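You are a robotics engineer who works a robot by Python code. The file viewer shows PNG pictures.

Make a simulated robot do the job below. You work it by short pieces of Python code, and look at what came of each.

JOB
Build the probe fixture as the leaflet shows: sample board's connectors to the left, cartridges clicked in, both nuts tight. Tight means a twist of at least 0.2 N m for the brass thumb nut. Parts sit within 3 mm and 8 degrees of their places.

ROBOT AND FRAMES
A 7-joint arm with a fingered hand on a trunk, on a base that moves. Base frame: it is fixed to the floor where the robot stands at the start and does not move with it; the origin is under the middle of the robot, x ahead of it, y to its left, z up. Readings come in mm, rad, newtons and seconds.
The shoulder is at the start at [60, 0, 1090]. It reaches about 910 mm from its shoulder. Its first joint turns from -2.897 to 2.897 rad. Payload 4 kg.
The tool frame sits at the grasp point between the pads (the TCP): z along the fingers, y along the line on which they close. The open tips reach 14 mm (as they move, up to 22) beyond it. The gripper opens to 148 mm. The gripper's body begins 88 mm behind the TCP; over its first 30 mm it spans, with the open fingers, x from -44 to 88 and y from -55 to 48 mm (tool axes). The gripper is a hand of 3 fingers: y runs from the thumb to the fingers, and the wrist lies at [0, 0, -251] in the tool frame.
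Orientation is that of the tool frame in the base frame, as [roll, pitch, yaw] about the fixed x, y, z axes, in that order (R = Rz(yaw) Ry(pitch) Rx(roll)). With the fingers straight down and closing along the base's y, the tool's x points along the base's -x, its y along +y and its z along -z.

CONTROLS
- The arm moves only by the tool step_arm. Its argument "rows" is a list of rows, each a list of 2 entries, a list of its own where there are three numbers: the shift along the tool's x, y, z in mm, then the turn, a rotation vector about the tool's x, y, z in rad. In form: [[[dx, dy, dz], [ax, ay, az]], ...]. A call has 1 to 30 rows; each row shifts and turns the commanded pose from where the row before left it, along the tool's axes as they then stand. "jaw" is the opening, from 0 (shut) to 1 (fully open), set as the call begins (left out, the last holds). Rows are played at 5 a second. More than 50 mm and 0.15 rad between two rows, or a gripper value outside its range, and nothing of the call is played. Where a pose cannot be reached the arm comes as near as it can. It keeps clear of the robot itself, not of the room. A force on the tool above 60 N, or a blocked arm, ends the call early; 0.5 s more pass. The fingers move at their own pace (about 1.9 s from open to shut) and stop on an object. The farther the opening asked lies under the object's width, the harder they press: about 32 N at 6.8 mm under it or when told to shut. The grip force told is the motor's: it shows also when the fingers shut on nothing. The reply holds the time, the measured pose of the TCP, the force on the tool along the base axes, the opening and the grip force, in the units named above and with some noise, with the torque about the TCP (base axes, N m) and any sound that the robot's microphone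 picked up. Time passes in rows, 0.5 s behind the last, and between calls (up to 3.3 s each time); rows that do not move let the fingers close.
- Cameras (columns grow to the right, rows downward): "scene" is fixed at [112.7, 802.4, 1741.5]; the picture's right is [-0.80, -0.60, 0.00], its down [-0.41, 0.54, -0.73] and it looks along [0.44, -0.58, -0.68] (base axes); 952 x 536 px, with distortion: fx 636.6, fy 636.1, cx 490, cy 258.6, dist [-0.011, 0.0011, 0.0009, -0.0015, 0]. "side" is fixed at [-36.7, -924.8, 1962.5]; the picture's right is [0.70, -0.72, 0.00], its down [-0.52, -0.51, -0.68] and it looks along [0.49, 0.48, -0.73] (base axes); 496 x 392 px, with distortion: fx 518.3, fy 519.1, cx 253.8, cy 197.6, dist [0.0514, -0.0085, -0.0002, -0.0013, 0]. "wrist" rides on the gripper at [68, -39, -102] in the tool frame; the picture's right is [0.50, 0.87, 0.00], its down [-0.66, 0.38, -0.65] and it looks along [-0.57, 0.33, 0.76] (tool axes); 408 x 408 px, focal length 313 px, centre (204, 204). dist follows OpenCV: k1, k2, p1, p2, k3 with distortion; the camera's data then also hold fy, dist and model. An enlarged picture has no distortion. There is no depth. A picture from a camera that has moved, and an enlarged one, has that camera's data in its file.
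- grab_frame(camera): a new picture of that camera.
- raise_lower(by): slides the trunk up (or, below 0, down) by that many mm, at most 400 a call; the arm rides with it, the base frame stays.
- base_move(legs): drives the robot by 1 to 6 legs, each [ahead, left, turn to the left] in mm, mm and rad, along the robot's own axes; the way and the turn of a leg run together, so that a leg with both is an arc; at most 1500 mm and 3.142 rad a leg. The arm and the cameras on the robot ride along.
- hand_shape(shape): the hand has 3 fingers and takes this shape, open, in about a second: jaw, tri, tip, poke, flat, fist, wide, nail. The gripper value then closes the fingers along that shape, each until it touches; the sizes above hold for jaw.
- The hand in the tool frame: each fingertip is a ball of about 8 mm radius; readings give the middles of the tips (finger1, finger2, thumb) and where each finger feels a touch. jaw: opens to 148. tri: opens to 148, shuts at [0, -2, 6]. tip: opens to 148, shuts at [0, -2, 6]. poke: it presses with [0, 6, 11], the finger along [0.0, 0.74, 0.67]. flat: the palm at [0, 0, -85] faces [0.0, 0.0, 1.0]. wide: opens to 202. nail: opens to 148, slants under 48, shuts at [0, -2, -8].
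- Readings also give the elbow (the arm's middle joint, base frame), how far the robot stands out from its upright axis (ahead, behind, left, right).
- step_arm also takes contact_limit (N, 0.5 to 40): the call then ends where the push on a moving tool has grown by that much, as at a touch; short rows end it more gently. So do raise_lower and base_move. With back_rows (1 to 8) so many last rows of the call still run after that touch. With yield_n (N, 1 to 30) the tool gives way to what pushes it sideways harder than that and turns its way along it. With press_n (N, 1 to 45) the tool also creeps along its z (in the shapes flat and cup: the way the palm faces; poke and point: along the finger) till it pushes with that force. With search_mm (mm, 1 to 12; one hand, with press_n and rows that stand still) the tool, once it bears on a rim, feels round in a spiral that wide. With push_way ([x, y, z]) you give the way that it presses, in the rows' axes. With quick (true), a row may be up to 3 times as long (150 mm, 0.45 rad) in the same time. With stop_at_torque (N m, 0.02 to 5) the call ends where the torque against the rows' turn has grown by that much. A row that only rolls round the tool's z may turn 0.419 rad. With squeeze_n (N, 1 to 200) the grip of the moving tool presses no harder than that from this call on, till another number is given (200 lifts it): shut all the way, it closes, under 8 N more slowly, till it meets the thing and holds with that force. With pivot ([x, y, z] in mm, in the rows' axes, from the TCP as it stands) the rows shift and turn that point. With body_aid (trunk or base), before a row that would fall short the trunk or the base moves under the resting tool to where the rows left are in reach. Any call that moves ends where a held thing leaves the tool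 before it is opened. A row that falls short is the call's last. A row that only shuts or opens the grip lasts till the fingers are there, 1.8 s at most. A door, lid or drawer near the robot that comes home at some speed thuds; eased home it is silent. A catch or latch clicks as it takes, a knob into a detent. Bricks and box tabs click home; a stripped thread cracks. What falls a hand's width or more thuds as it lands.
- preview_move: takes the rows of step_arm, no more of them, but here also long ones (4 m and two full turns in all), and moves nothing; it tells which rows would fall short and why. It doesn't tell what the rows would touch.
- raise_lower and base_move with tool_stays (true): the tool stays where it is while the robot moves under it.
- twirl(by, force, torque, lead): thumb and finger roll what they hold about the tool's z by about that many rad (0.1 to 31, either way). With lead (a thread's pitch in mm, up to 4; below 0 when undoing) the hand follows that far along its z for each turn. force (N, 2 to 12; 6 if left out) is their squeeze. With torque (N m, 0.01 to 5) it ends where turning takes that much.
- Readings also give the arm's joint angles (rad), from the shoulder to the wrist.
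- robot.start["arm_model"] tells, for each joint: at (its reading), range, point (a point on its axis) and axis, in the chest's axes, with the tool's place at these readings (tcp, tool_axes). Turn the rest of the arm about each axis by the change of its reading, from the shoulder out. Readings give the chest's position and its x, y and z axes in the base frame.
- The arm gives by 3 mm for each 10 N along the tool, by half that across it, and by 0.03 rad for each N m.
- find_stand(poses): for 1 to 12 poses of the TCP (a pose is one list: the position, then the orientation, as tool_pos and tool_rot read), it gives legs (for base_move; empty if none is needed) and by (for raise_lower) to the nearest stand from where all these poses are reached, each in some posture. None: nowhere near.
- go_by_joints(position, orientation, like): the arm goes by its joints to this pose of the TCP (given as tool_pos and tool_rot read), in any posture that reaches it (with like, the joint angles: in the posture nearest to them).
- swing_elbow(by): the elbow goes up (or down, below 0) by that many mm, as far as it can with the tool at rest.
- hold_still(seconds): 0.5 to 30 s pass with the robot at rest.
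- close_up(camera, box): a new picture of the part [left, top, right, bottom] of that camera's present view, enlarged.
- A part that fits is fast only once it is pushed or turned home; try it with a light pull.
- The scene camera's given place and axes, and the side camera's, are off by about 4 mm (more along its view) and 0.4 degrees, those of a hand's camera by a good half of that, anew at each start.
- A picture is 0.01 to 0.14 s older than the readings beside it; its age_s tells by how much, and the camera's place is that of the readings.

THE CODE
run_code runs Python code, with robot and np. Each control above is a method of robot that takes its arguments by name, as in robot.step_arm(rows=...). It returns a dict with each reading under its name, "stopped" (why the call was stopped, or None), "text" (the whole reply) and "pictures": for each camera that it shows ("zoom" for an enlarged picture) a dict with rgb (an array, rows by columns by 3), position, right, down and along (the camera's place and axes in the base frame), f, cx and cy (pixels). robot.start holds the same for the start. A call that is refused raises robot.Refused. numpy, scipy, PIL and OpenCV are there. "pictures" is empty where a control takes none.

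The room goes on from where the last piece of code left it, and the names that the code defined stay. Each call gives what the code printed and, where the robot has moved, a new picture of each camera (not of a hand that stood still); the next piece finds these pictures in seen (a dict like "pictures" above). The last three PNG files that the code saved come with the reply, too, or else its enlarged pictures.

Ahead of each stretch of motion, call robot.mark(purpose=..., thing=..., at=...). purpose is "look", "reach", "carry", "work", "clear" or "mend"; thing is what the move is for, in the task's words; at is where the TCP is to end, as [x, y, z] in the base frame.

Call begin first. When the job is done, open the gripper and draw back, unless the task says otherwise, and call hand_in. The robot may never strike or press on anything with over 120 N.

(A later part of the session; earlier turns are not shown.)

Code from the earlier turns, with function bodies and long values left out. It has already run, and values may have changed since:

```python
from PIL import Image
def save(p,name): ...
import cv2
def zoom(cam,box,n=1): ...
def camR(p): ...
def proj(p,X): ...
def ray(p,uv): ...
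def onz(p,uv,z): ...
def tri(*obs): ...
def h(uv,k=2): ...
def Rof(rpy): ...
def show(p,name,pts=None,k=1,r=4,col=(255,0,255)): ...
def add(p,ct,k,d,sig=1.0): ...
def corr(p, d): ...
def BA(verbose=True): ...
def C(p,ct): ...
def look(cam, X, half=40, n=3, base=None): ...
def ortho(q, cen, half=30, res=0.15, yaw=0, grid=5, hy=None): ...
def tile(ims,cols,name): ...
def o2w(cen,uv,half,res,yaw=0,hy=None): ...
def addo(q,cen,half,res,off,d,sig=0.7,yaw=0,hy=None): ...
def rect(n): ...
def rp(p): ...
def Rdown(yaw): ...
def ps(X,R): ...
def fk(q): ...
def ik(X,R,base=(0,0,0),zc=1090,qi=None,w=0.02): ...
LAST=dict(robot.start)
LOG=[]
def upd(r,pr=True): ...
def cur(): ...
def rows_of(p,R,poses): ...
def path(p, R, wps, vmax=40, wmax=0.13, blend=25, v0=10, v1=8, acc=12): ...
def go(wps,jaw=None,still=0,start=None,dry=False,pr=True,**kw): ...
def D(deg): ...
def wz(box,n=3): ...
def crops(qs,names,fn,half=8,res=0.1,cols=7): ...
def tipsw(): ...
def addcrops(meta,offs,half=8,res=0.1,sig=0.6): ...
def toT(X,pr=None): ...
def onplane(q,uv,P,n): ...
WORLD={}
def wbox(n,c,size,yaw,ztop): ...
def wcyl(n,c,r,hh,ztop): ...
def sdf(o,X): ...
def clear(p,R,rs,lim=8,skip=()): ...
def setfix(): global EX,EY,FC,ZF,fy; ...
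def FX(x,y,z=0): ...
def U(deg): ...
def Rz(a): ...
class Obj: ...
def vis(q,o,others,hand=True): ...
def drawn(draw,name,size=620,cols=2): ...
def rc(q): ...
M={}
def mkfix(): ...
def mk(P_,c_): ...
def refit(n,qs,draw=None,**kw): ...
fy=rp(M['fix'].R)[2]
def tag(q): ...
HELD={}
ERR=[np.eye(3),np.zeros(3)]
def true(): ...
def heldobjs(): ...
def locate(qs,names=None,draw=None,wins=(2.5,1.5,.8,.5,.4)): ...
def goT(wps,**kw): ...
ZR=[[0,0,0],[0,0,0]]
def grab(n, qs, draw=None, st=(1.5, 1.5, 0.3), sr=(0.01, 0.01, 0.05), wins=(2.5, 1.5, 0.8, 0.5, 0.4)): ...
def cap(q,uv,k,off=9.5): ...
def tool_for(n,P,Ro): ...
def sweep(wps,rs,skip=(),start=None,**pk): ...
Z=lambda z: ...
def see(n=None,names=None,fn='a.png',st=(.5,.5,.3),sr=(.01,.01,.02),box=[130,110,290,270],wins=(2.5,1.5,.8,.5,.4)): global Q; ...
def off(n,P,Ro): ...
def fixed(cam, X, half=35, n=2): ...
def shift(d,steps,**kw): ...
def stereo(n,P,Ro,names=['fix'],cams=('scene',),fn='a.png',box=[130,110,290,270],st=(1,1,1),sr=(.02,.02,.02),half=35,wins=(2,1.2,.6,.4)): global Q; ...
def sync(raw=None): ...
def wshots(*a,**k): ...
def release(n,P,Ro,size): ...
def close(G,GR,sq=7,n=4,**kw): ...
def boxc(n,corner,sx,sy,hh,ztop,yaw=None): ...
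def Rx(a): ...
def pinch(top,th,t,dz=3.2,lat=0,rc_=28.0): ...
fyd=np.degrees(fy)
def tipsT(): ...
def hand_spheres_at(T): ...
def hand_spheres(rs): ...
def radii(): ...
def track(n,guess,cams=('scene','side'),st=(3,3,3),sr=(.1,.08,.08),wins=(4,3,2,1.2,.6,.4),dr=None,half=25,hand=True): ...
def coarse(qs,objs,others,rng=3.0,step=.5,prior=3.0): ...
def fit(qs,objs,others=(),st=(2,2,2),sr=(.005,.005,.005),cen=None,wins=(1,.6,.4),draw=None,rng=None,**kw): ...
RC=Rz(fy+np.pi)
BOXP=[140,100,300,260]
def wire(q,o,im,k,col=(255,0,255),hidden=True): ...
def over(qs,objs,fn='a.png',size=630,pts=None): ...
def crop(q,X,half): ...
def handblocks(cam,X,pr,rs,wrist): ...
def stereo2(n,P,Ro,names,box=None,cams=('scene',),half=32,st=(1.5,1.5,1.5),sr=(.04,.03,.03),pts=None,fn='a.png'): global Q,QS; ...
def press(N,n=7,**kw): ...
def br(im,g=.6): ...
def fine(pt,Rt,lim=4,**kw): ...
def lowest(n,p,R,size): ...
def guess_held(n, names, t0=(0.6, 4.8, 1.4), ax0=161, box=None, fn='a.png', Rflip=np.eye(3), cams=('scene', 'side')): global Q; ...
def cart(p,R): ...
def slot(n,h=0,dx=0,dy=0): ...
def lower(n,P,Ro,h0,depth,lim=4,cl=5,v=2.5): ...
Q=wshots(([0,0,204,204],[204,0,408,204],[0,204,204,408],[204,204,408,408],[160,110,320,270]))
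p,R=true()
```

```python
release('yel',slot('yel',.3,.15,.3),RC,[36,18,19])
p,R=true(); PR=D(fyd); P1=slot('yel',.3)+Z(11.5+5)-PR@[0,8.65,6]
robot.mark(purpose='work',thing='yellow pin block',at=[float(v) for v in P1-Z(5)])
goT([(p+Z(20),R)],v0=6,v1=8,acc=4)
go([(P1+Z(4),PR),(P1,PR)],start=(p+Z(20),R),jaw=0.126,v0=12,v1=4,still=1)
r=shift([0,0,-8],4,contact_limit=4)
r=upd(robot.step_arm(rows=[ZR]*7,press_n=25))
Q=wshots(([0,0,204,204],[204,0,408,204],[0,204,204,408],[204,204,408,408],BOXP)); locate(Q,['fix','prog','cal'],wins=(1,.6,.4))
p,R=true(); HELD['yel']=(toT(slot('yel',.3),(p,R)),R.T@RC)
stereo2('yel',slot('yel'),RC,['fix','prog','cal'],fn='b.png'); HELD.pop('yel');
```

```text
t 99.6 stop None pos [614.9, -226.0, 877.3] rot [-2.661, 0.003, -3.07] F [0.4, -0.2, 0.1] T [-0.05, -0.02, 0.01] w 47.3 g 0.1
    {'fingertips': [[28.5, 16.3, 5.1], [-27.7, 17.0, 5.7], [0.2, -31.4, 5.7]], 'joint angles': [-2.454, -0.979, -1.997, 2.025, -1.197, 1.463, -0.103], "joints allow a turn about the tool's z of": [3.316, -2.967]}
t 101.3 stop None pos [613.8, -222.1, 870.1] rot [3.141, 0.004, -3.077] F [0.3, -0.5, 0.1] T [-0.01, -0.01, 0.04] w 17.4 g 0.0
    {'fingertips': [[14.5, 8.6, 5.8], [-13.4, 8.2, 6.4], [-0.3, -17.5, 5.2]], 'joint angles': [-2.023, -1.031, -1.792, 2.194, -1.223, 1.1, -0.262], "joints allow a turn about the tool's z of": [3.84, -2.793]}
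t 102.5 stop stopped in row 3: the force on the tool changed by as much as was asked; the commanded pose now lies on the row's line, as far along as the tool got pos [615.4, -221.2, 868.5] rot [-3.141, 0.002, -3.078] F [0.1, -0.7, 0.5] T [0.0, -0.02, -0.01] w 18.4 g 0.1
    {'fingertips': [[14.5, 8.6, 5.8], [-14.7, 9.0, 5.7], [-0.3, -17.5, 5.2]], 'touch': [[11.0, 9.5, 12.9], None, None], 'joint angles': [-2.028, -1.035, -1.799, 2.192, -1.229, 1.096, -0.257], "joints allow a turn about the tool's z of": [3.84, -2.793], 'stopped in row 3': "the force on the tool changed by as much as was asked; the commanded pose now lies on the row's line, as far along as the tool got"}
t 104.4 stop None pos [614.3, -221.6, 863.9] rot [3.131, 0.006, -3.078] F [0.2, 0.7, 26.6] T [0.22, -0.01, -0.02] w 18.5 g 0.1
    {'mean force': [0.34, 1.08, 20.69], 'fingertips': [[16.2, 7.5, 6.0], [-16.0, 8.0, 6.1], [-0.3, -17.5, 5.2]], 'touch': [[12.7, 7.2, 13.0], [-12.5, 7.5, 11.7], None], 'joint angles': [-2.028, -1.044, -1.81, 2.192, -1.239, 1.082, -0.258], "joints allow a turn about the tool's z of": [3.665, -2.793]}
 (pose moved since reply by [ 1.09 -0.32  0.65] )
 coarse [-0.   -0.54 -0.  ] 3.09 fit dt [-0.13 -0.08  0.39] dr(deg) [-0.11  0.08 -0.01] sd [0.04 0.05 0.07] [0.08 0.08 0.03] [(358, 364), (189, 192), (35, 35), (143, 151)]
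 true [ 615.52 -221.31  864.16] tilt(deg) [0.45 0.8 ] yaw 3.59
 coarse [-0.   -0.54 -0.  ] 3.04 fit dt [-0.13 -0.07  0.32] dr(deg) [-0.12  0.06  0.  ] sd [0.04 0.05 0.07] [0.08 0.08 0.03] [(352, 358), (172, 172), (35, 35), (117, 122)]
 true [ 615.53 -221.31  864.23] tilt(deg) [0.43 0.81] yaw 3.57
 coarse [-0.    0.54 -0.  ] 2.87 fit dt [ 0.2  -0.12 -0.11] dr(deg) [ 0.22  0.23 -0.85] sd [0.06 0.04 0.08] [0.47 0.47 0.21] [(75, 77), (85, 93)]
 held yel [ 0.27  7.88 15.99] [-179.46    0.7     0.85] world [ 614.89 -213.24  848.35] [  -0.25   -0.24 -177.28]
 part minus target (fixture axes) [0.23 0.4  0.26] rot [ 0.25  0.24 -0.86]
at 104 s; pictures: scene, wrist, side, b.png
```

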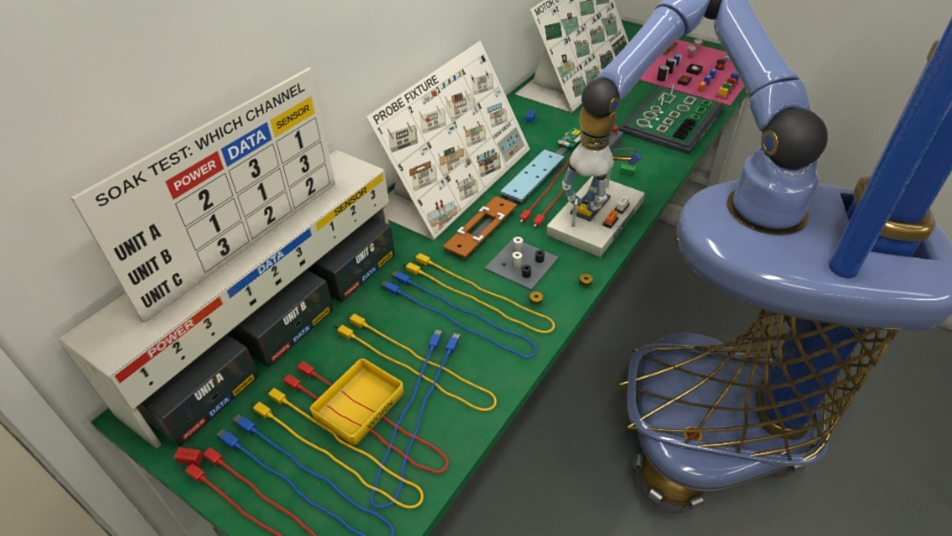

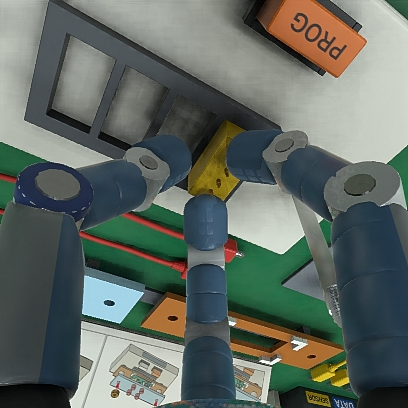

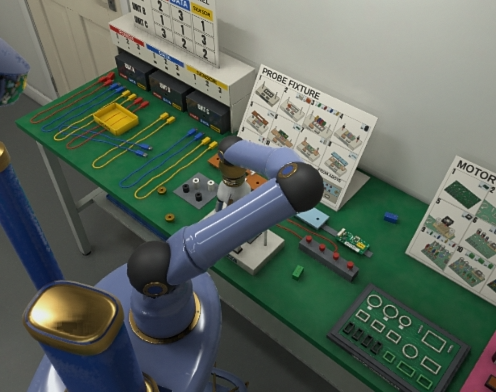

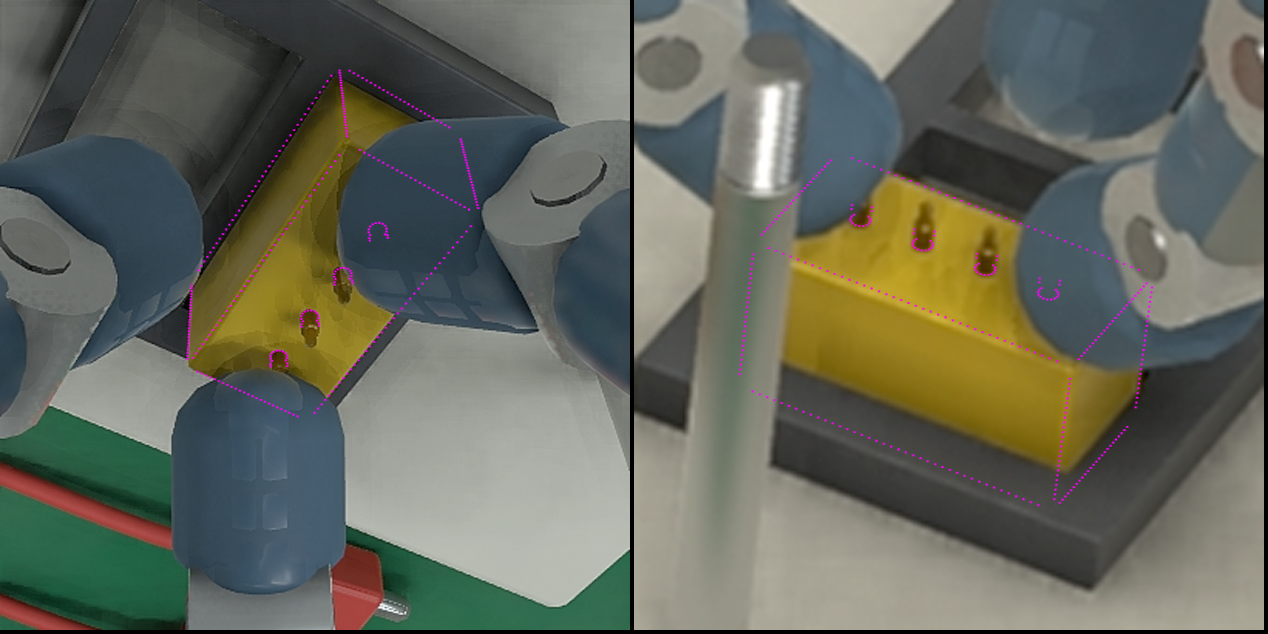

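```python
wbox('leafL',[0,0],[1,1,1],0,0); del WORLD['leafL']
def slab(n,a,b,c,th=6):
    # leaning card from bottom corners a,b and top corner c (above a)
    a,b,c=map(np.array,(a,b,c)); ex=(b-a)/np.linalg.norm(b-a); up=c-a-ex*((c-a)@ex); L=np.linalg.norm(up); up/=L
    WORLD[n]=('B',(a+b)/2+up*L/2,np.array([np.linalg.norm(b-a)/2,L/2,th/2]),np.array([ex,up,np.cross(ex,up)]).T)
_sdf=sdf
def sdf(o,X):
    if o[0]!='B': return _sdf(o,X)
    q=np.abs((X-o[1])@o[3])-o[2]; return np.linalg.norm(np.maximum(q,0),axis=1)+np.minimum(q.max(1),0)
slab('leaflet',[849,30,800],[880,-392,800],[998.6,44,1064]); slab('leaflet2',[891,-617,800],[918,-1040,800],[1037,-604,1063])
wbox('board',[812.5,-490.5],[45,90,20],fy,820)
G,GR=pinch(M['blu'].p,109.47,28,dz=1.8); print(G,clear(G,GR,32.5,40))
p,R=true()
wps=[(p+Z(65),R),(np.array([780,-420,930.]),Rz(1.0)@Rx(-.3)@D(0)),(G+Z(50),GR),(G,GR)]
print(sweep(wps,32.5)); goT(wps,dry=True)
qn=np.array(LOG[-1]['joint angles'])
for base in [(215,-375,.44),(225,-480,.44),(232,-560,.44),(236,-640,.44)]:
    for dq in (0,-.5):
        q,e,pts=ik(G,GR,base,qi=[-2.2+dq,-1.25,-2.3+dq,1.0,-.9,1.0,-2.6]); print(base,q,round(e,1),pts[3],np.linalg.norm(pts[5]-pts[1]).round())
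```

```text
[ 973.58 -513.94  827.89] {'table': (7.2, 'f1'), 'blu': (1.6, 'f1'), 'leaflet2': (7.6, 'cam')}
{'yel': (10.9, 'f1'), 'leaflet2': (5.5, 'cam'), 'blu': (1.6, 'f1'), 'table': (7.2, 'f1')}
21 would fall short: row 18, 19 (row 18: joint 2, 7 at its end (1 is at the shoulder); short by 29.0 mm and 0.122 rad; another posture of the arm reaches the last pose; with body_aid the robot looks for a place from which the rows are in reach)
fingertips at the last pose, as now bent (base frame): [[974.0, -532.0, 811.0], [963.0, -501.0, 811.0], [989.0, -509.0, 823.0]]
(215, -375, 0.44) [-1.87 -1.47 -1.89  1.18 -1.51  0.79 -3.  ] 13.7 [ 521.14 -574.39 1114.01] 590.0
(215, -375, 0.44) [-1.87 -1.47 -1.89  1.18 -1.51  0.79 -3.  ] 13.7 [ 521.14 -574.39 1114.01] 590.0
(225, -480, 0.44) [-1.99 -1.47 -1.87  1.19 -1.44  0.85 -3.  ] 1.7 [ 555.75 -648.24 1114.88] 588.0
(225, -480, 0.44) [-1.99 -1.47 -1.87  1.19 -1.44  0.85 -3.  ] 1.7 [ 555.75 -648.24 1114.88] 588.0
(232, -560, 0.44) [-2.19 -1.25 -2.22  1.25 -1.12  0.63 -2.9 ] 0.0 [ 585.49 -667.62 1175.89] 578.0
(232, -560, 0.44) [-2.26 -1.18 -2.39  1.25 -0.91  0.54 -3.  ] 0.0 [ 587.51 -647.7  1195.26] 578.0
(236, -640, 0.44) [-2.35 -1.22 -2.28  1.26 -1.17  0.62 -2.71] 0.0 [ 604.51 -699.35 1183.22] 577.0
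(236, -640, 0.44) [-2.45 -1.14 -2.48  1.26 -0.9   0.51 -2.84] 0.0 [ 603.24 -672.71 1205.36] 577.0
at 104 s; pictures: scene, wrist, side
```

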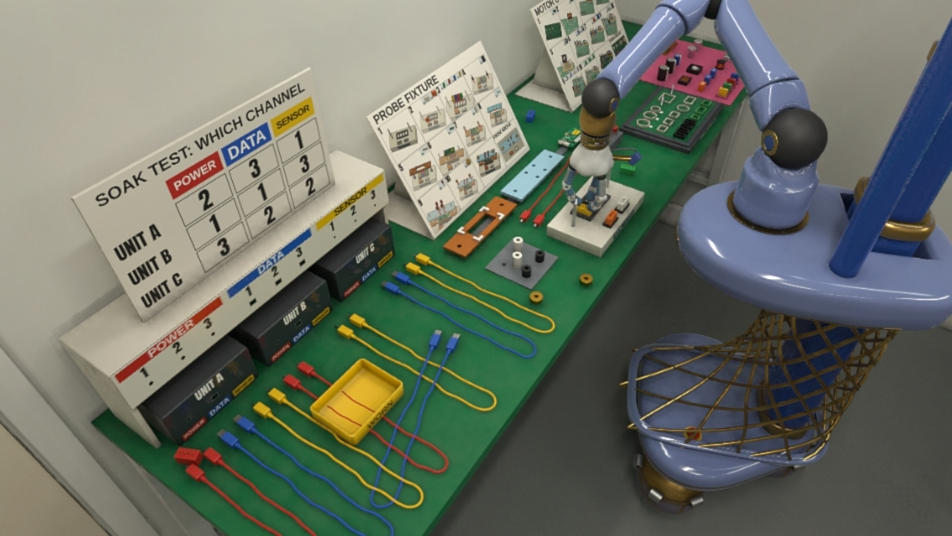

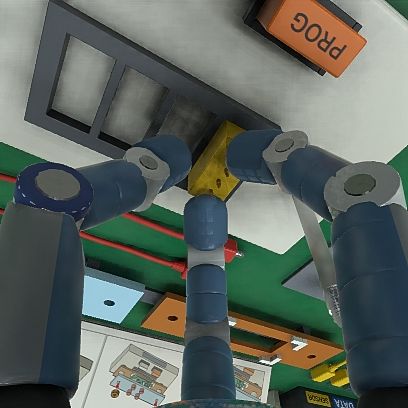

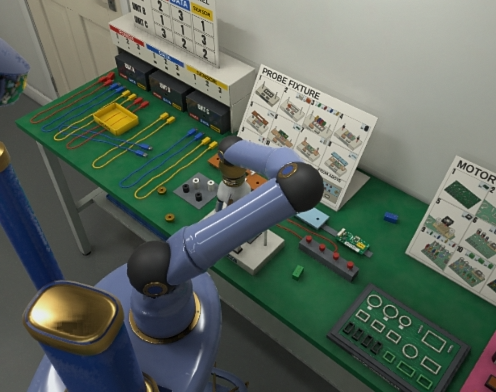

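```python
def pinch2(top,th,t,**k):
    p,R=pinch(top,th,t,**k); return p,R@Rz(2*np.pi/3)
def cmdpose():
    p,R=true(); F=np.array(LAST.get('mean force') if False else LAST['wrist_force'],float); F=np.where(np.abs(F)>1.5,F,0)
    Ft=R.T@F; return p-R@(Ft*[.15,.15,.29]),R
G,GR=pinch2(M['blu'].p,109.47,28,dz=2.0); print(G,clear(G,GR,32.5,40),'place',clear(*pinch2(slot('blu'),fyd,28,dz=2,rc_=14),[24,24,24],12))
p,R=true()
wps=[(p+Z(62),R),(np.array([760,-390,935.]),D(-4)),(G+Z(55)+[-12,0,0],GR),(G+Z(25),GR),(G,GR)]
sw=sweep(wps,32.5); print(sw); rows=go(wps,start=cmdpose(),dry=True,v0=10,v1=3,acc=10)
```

```text
[ 973.58 -513.94  827.69] {'table': (7.0, 'f1'), 'blu': (1.6, 'th'), 'leaflet2': (35.5, 'th')} place {'base': (6.5, 'f1'), 'frame': (0.5, 'f1'), 'postL': (8.9, 'palm'), 'yel': (-0.8, 'th')}
{'yel': (10.9, 'f1'), 'blu': (1.6, 'th'), 'table': (7.0, 'f1')}
19 every row is in reach
fingertips at the last pose, as now bent (base frame): [[962.0, -503.0, 818.0], [991.0, -510.0, 831.0], [973.0, -530.0, 818.0]]
at 104 s; pictures: scene, wrist, side
```

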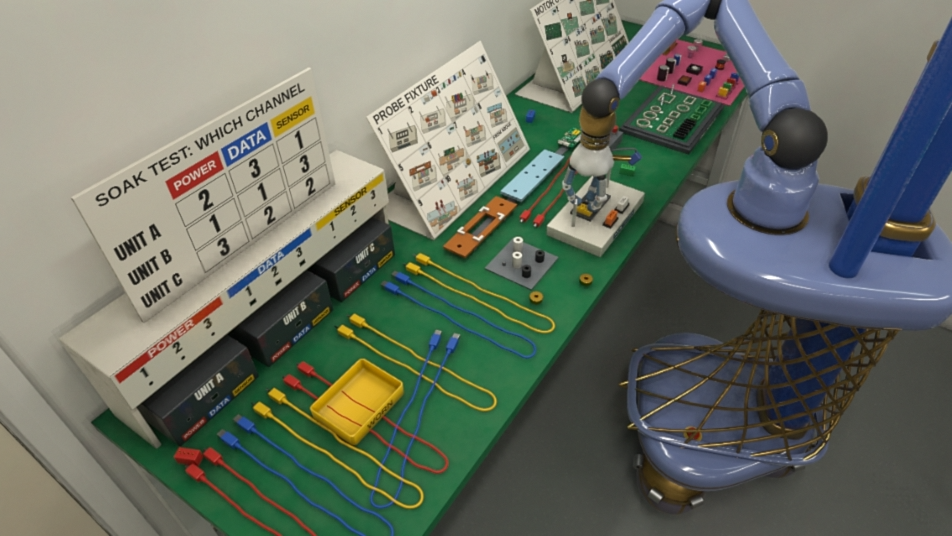

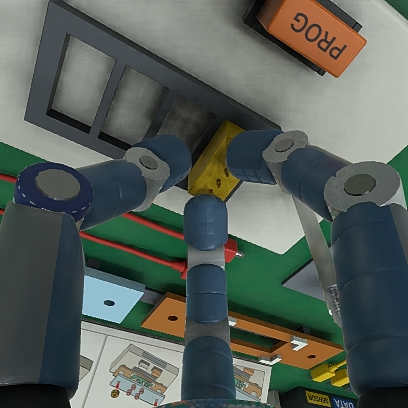

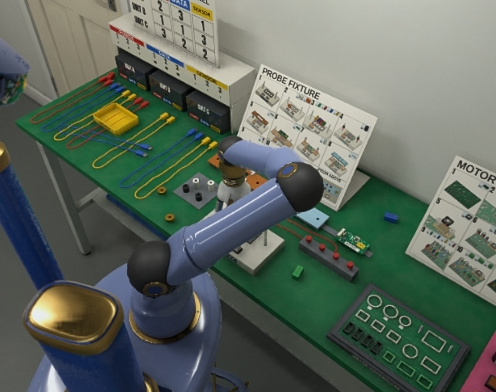

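```python
import inspect
a=robot.grab_frame(camera='scene')['pictures']['scene']; b=robot.grab_frame(camera='side')['pictures']['side']
Image.fromarray(a['rgb']).save('s.png'); Image.fromarray(cv2.resize(b['rgb'],None,fx=2,fy=2)).save('d.png')
q=look('scene',[760,-380,815],260,2); Image.fromarray(np.asarray(q['rgb']).astype('uint8')).save('z.png'); print(q['rgb'].shape)
print(sweep(wps,[32,32,32],skip=('yel',)))
```

```text
(537, 952, 3)
{'blu': (1.2, 'th'), 'table': (7.1, 'f1')}
at 104 s; pictures: s.png, d.png, z.png
```

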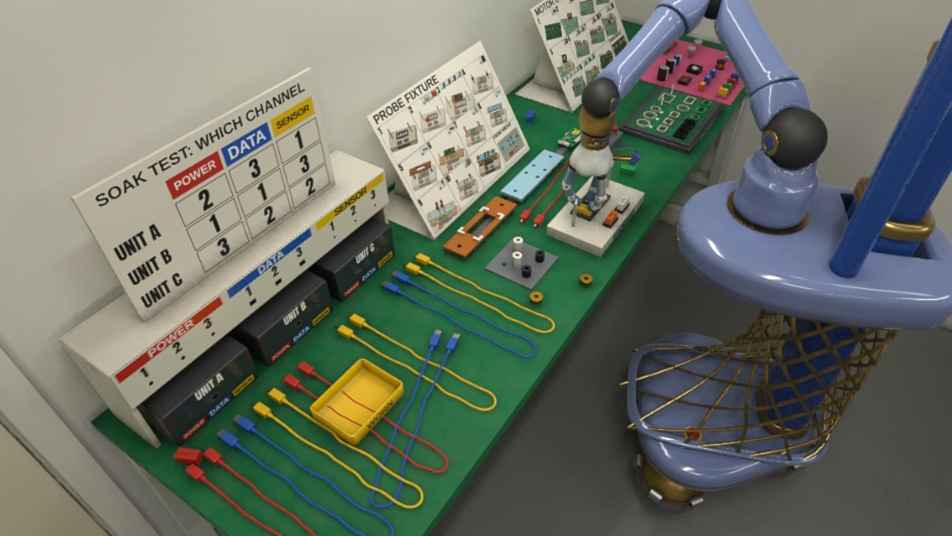

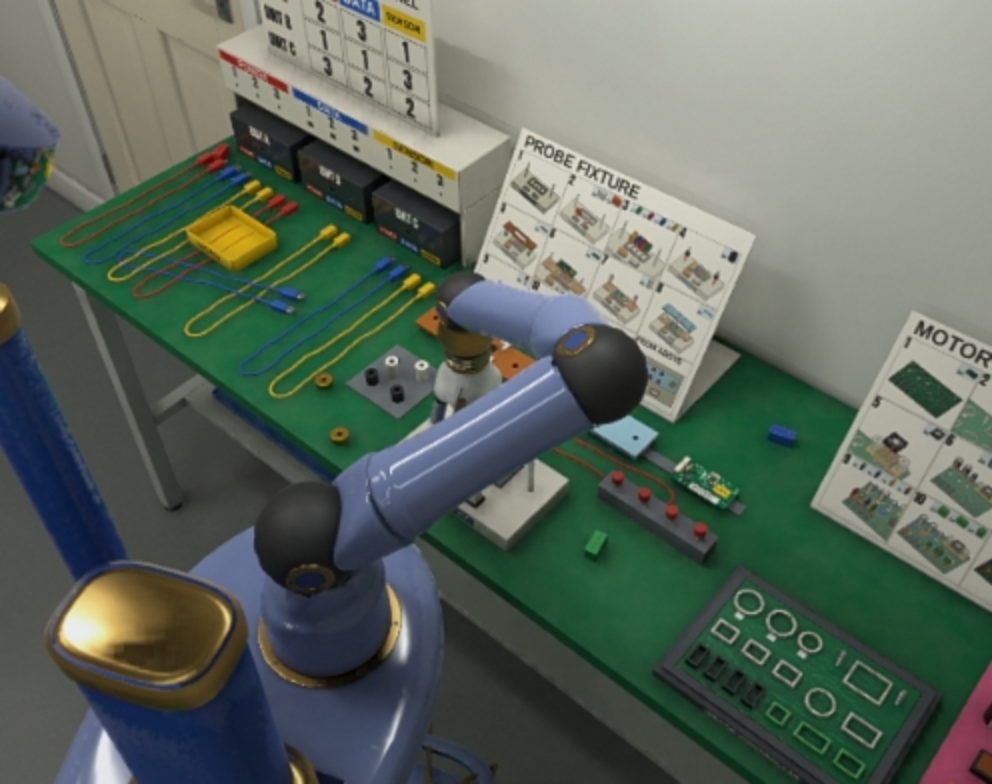

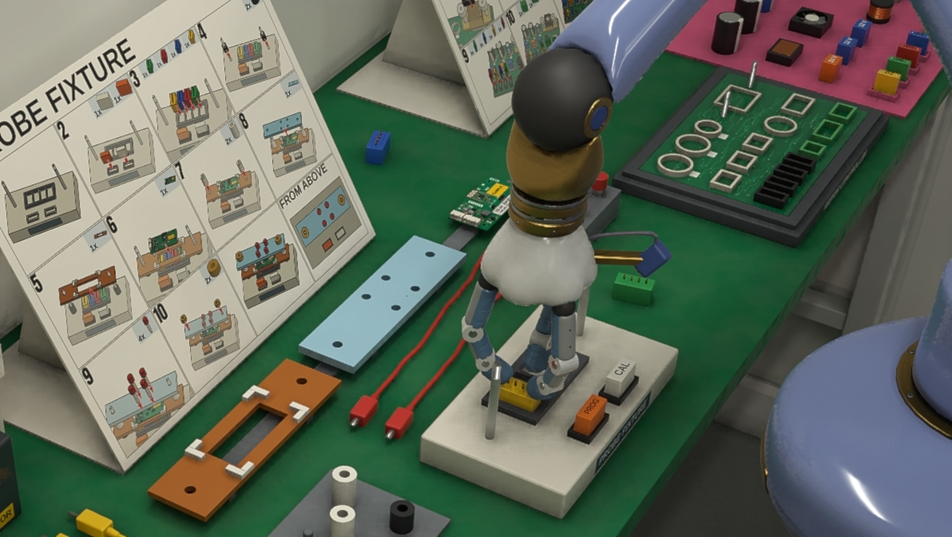

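```python
q=look('side',[740,-440,815],110,3); Image.fromarray(cv2.resize(np.asarray(q['rgb']).astype('uint8'),None,fx=2.4,fy=2.4,interpolation=cv2.INTER_CUBIC)).save('z1.png')
q=look('scene',[930,-170,920],135,3); Image.fromarray(cv2.resize(np.asarray(q['rgb']).astype('uint8'),None,fx=1.33,fy=1.33,interpolation=cv2.INTER_CUBIC)).save('z2.png')
```

```text
at 104 s; pictures: z1.png, z2.png
```

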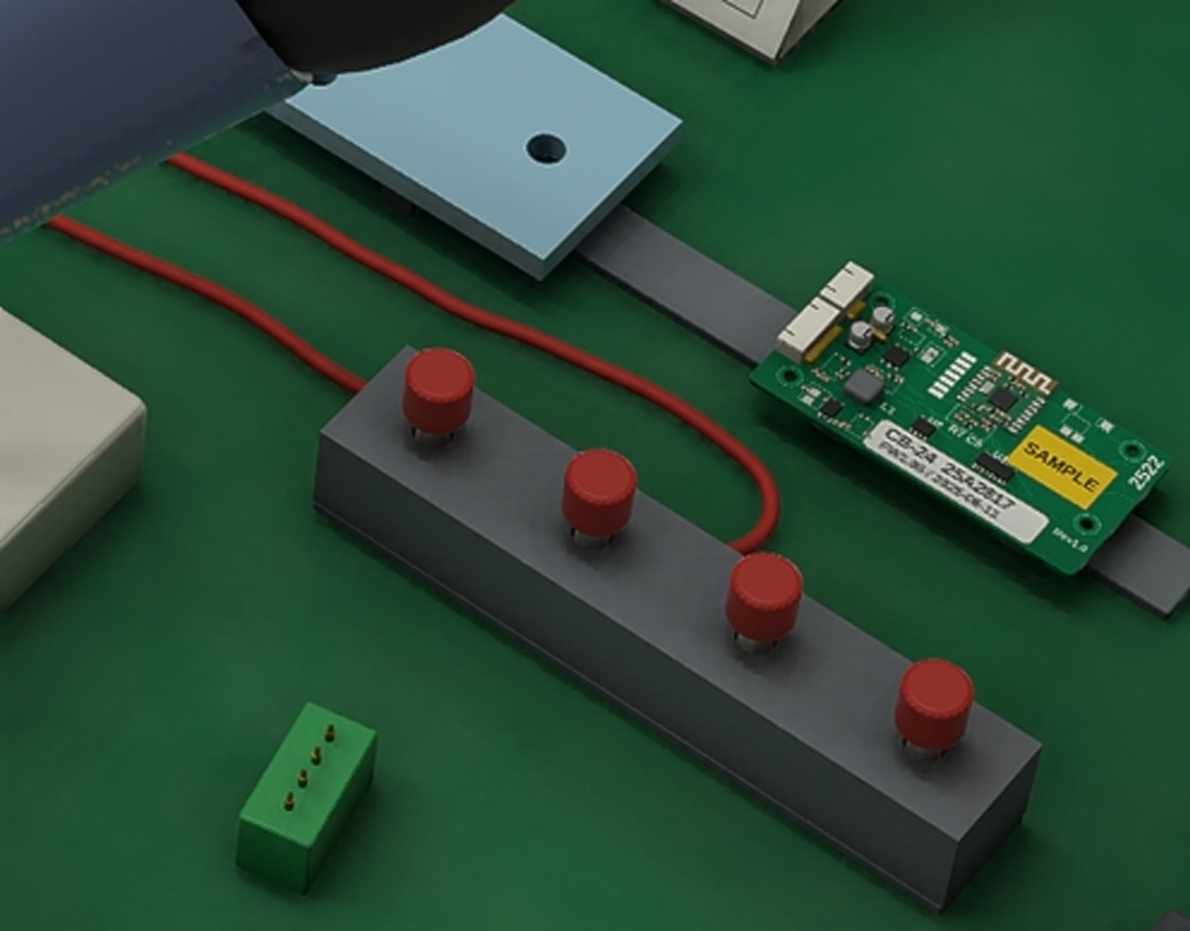

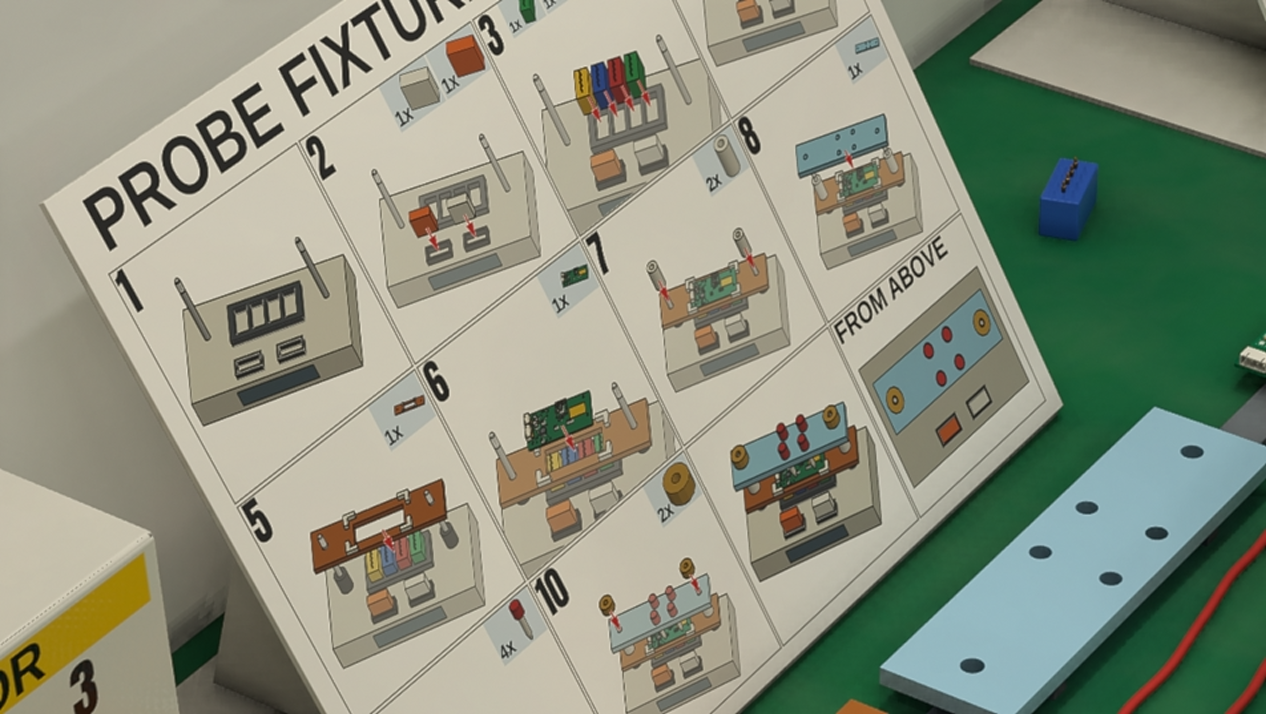

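```python
robot.mark(purpose='reach',thing='blue pin block',at=[float(v) for v in G])
w=wps[:-1]
r=go(w,start=cmdpose(),v0=12,v1=5,acc=12,still=1)
see(None,['blu'],box=[130,130,290,290])
dr={}; o=track('blu',(M['blu'].p,M['blu'].R),dr=dr,st=(1.5,1.5,.3),sr=(.005,.005,.03),wins=(1.2,.6,.4)); drawn(dr,'b.png',500)
print(cur()[0],true()[0],w[-1][0])
```

```text
t 108.7 stop None pos [972.5, -513.3, 853.7] rot [2.895, 0.413, 2.909] F [0.6, 1.0, -0.8] T [0.0, -0.03, -0.02] w 17.9 g 0.1
    {'fingertips': [[15.3, 8.8, 5.9], [-15.2, 8.5, 5.5], [-0.3, -17.5, 5.2]], 'joint angles': [-1.967, -1.407, -1.991, 0.904, -1.037, 0.892, -1.358], "joints allow a turn about the tool's z of": [4.538, -1.571]}
 (pose moved since reply by [-0.06 -0.86 -0.4 ] )
 coarse [-0.54 -1.07  1.07] 3.52 fit dt [ 0.13  0.21 -0.12] dr(deg) [-0.03 -0.03  0.04] sd [0.23 0.13 0.16] [0.18 0.2  0.19] [(83, 83), (82, 86)]
 true [ 972.84 -513.31  852.35] tilt(deg) [25.92  8.47] yaw -7.59
 coarse [-0.   -0.54 -0.  ] 2.74 fit dt [ 0.36 -0.15 -0.06] dr(deg) [-0.1   0.07 -0.15] sd [0.1  0.09 0.13] [0.24 0.26 0.34] [(138, 150), (90, 99)]
 track blu [ 964.72 -517.88  818.2 ] [ -0.1   -0.07 -70.68]
[ 972.44 -514.16  853.3 ] [ 972.84 -513.31  852.35] [ 973.58 -513.94  852.69]
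at 109 s; pictures: scene, wrist, side, a.png, b.png
```

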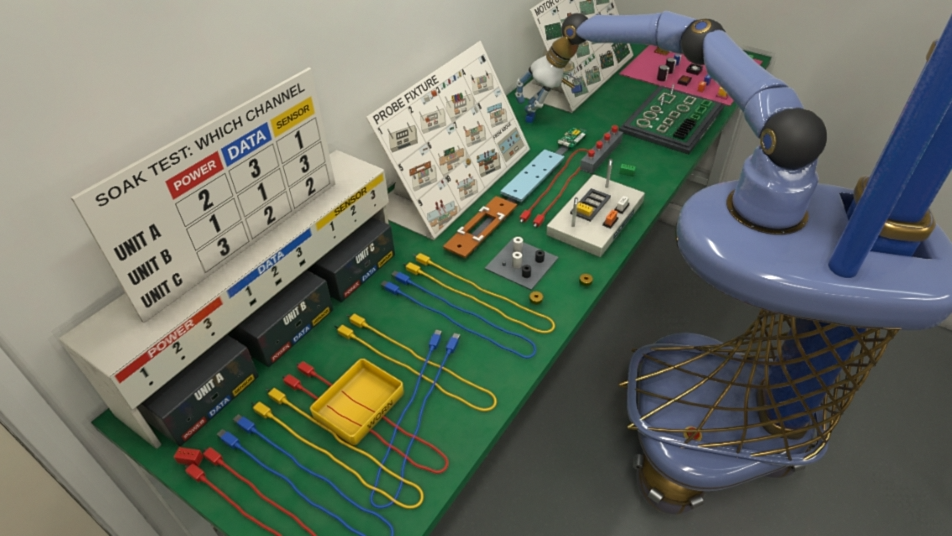

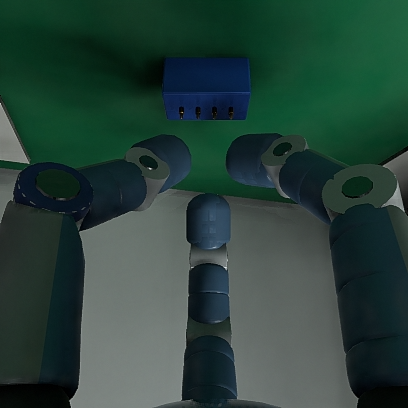

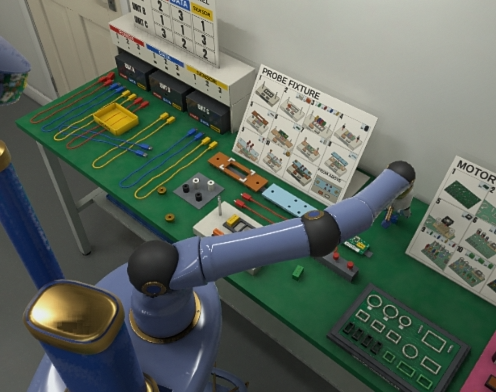

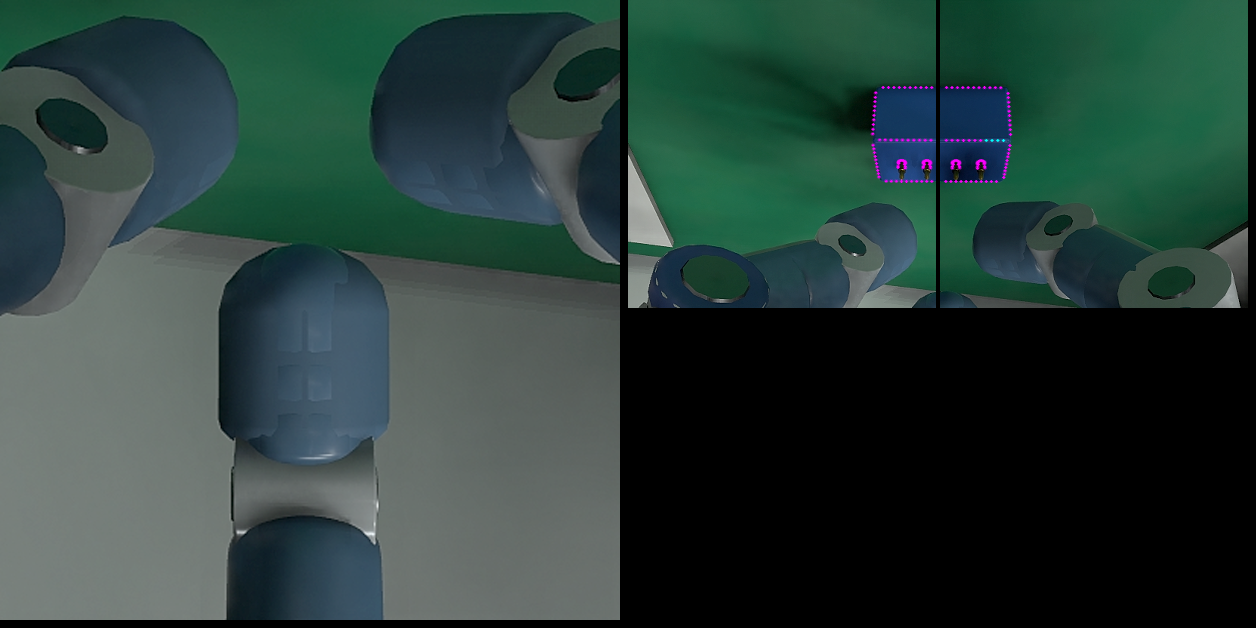

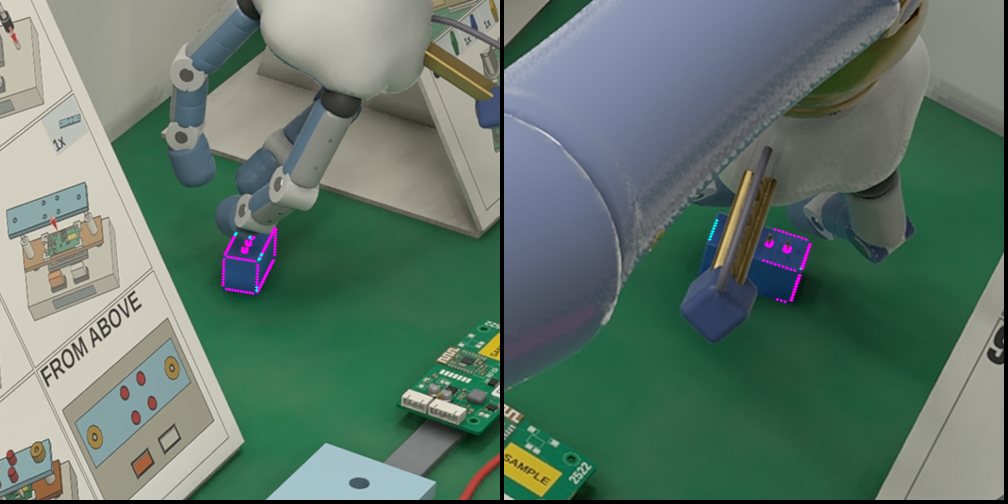

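```python
r=goT([(G,GR)],jaw=0.34,vmax=8,v0=4,v1=3,acc=3,still=1,contact_limit=6)
see(None,['blu'],box=[130,110,290,270])
p,R=true(); T=p+tipsT()@R.T; print((T-M['blu'].p)@M['blu'].R, G-p)
```

```text
t 110.3 stop None pos [974.4, -515.1, 826.6] rot [2.887, 0.419, 2.908] F [-0.1, 0.3, -0.9] T [-0.02, 0.02, 0.04] w 49.1 g 0.0
    {'fingertips': [[27.9, 15.8, 6.0], [-29.0, 16.0, 6.1], [-0.2, -32.7, 6.6]], 'joint angles': [-1.983, -1.428, -2.065, 0.888, -0.972, 0.827, -1.396], "joints allow a turn about the tool's z of": [4.538, -1.571]}
 (pose moved since reply by [-1.32  0.11  0.44] )
 coarse [-0. -0. -0.] 3.68 fit dt [-0.46 -0.2   0.42] dr(deg) [-0.06  0.06  0.07] sd [0.12 0.06 0.08] [0.14 0.15 0.18] [(70, 70), (87, 87), (144, 146)]
 true [ 973.54 -514.79  826.62] tilt(deg) [26.31  8.83] yaw -7.47
[[-26.77  -2.12  -4.68]
 [  1.37  41.57  18.5 ]
 [ 29.28  -1.7   -4.95]] [0.04 0.86 1.07]
at 110 s; pictures: scene, wrist, side, a.png
```

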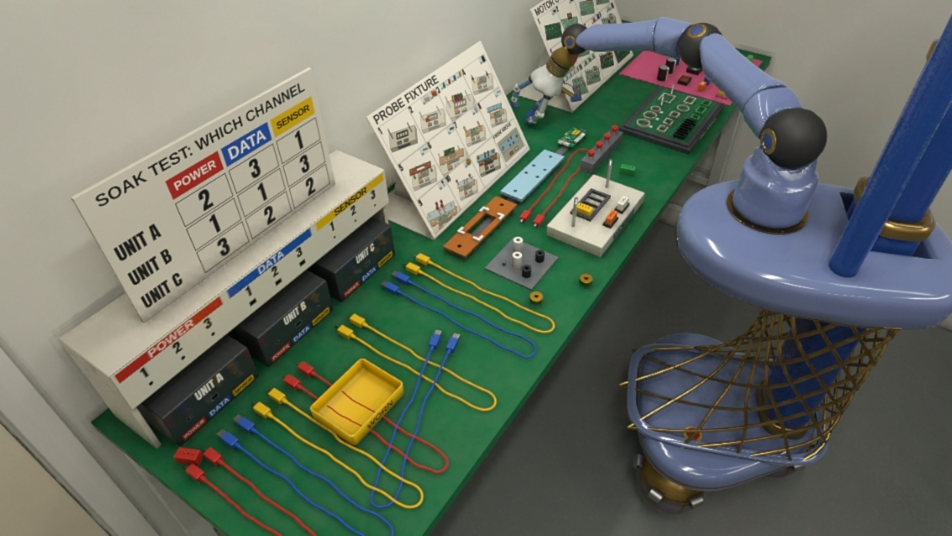

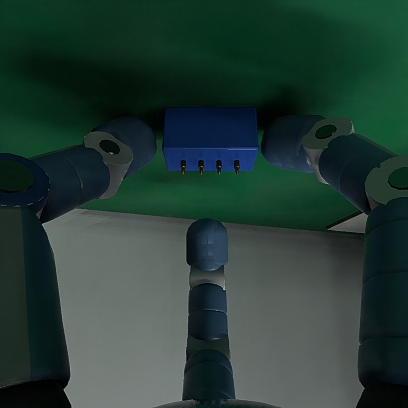

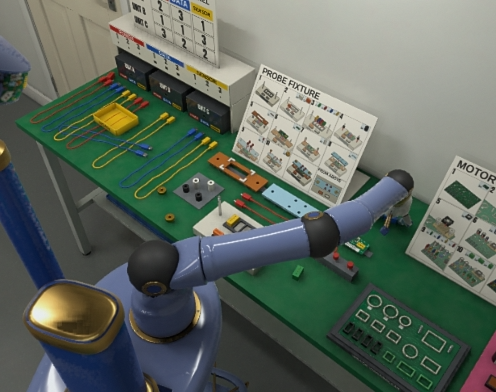

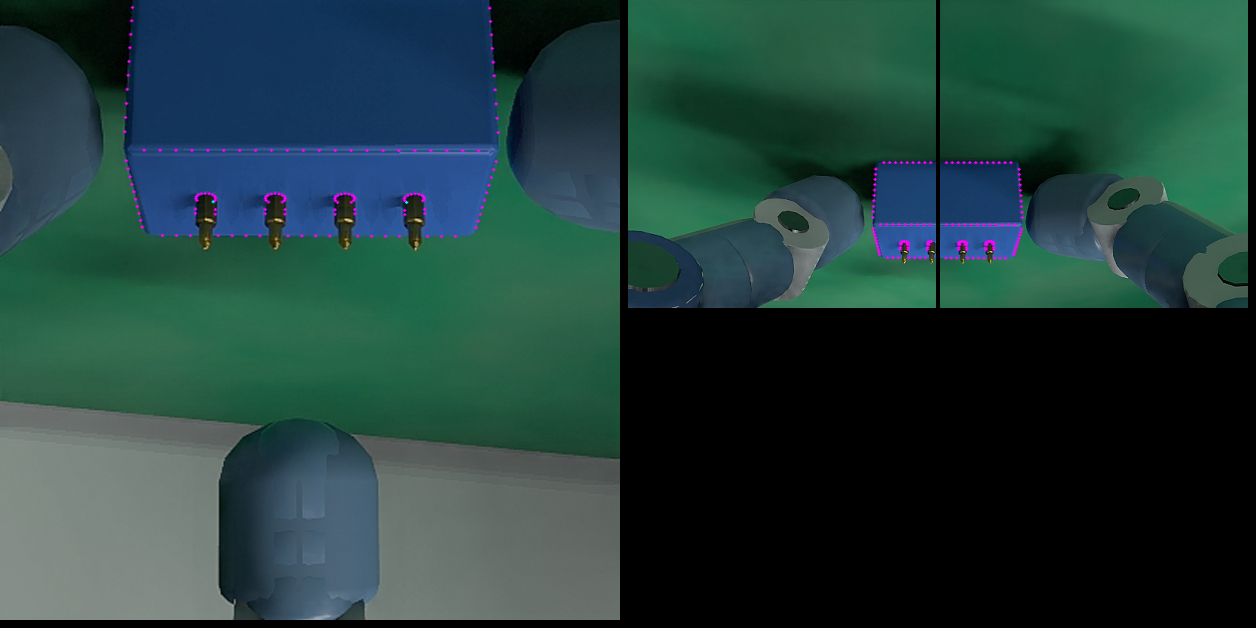

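```python
p,R=true(); rows=rows_of(p,R,[(G,GR)])+[ZR]*3
r=upd(robot.step_arm(rows=rows,jaw=0.17,squeeze_n=10))
Q=wshots([[120,70,290,240]]); pc,Rc_=cur()
o0=M['blu'].moved(ERR[0].T@(M['blu'].p-ERR[1]),ERR[0].T@M['blu'].R)
print('expected',Rc_.T@(o0.p-pc))
res=[]
for ang in range(-20,21,4):
    o=o0.moved(o0.p+o0.R@[0,2,1.0],o0.R@Rx(np.radians(ang))); d,s=coarse(Q,[o],[],5,.7,3); res.append((s,ang,o.p+d,o.R))
res.sort(key=lambda a:-a[0]); print([(round(float(a[0]),2),a[1]) for a in res[:4]])
HELD['blu']=(Rc_.T@(res[0][2]-pc),Rc_.T@res[0][3]); grab('blu',Q,None,st=(.6,.6,.6),sr=(.04,.03,.03),wins=(1,.6,.4,.3)); over(Q,[heldobjs()['blu']],'a.png')
t,Rr=HELD['blu']; print((tipsT()-t)@Rr)
```

```text
t 111.4 stop None pos [973.2, -513.7, 827.4] rot [2.877, 0.418, 2.903] F [1.1, -0.2, -0.6] T [0.03, 0.02, 0.03] w 36.0 g 9.5
    {'mean force': [-0.53, 0.03, 0.02], 'fingertips': [[19.1, 16.0, 5.4], [-9.8, 6.9, 0.4], [0.2, -25.4, 6.2]], 'touch': [[17.1, 10.6, 4.6], None, [2.1, -21.1, 5.1]], 'joint angles': [-1.983, -1.429, -2.059, 0.887, -0.967, 0.831, -1.4], "joints allow a turn about the tool's z of": [4.538, -1.571]}
 (pose moved since reply by [0.69 0.44 1.25] )
expected [12.04 -7.61  3.66]
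[(2.14, 0), (2.13, 4), (2.08, -4), (2.07, 8)]
 coarse [-0.43 -0.    0.21] 2.07 fit dt [-0.76 -0.45 -0.15] dr(deg) [ 3.76  1.18 -2.41] sd [0.2  0.1  0.13] [0.45 0.31 0.75] [(133, 154)]
 held blu [ 9.2  -4.33  1.59] [ 151.8    -2.12 -116.02] world [ 966.36 -514.98  822.03] [  0.06   3.94 -72.94]
[[-22.45   2.22  -4.08]
 [ -1.8   18.86  11.39]
 [ 23.04   0.76  -3.86]]
at 111 s; pictures: scene, wrist, side, a.png
```

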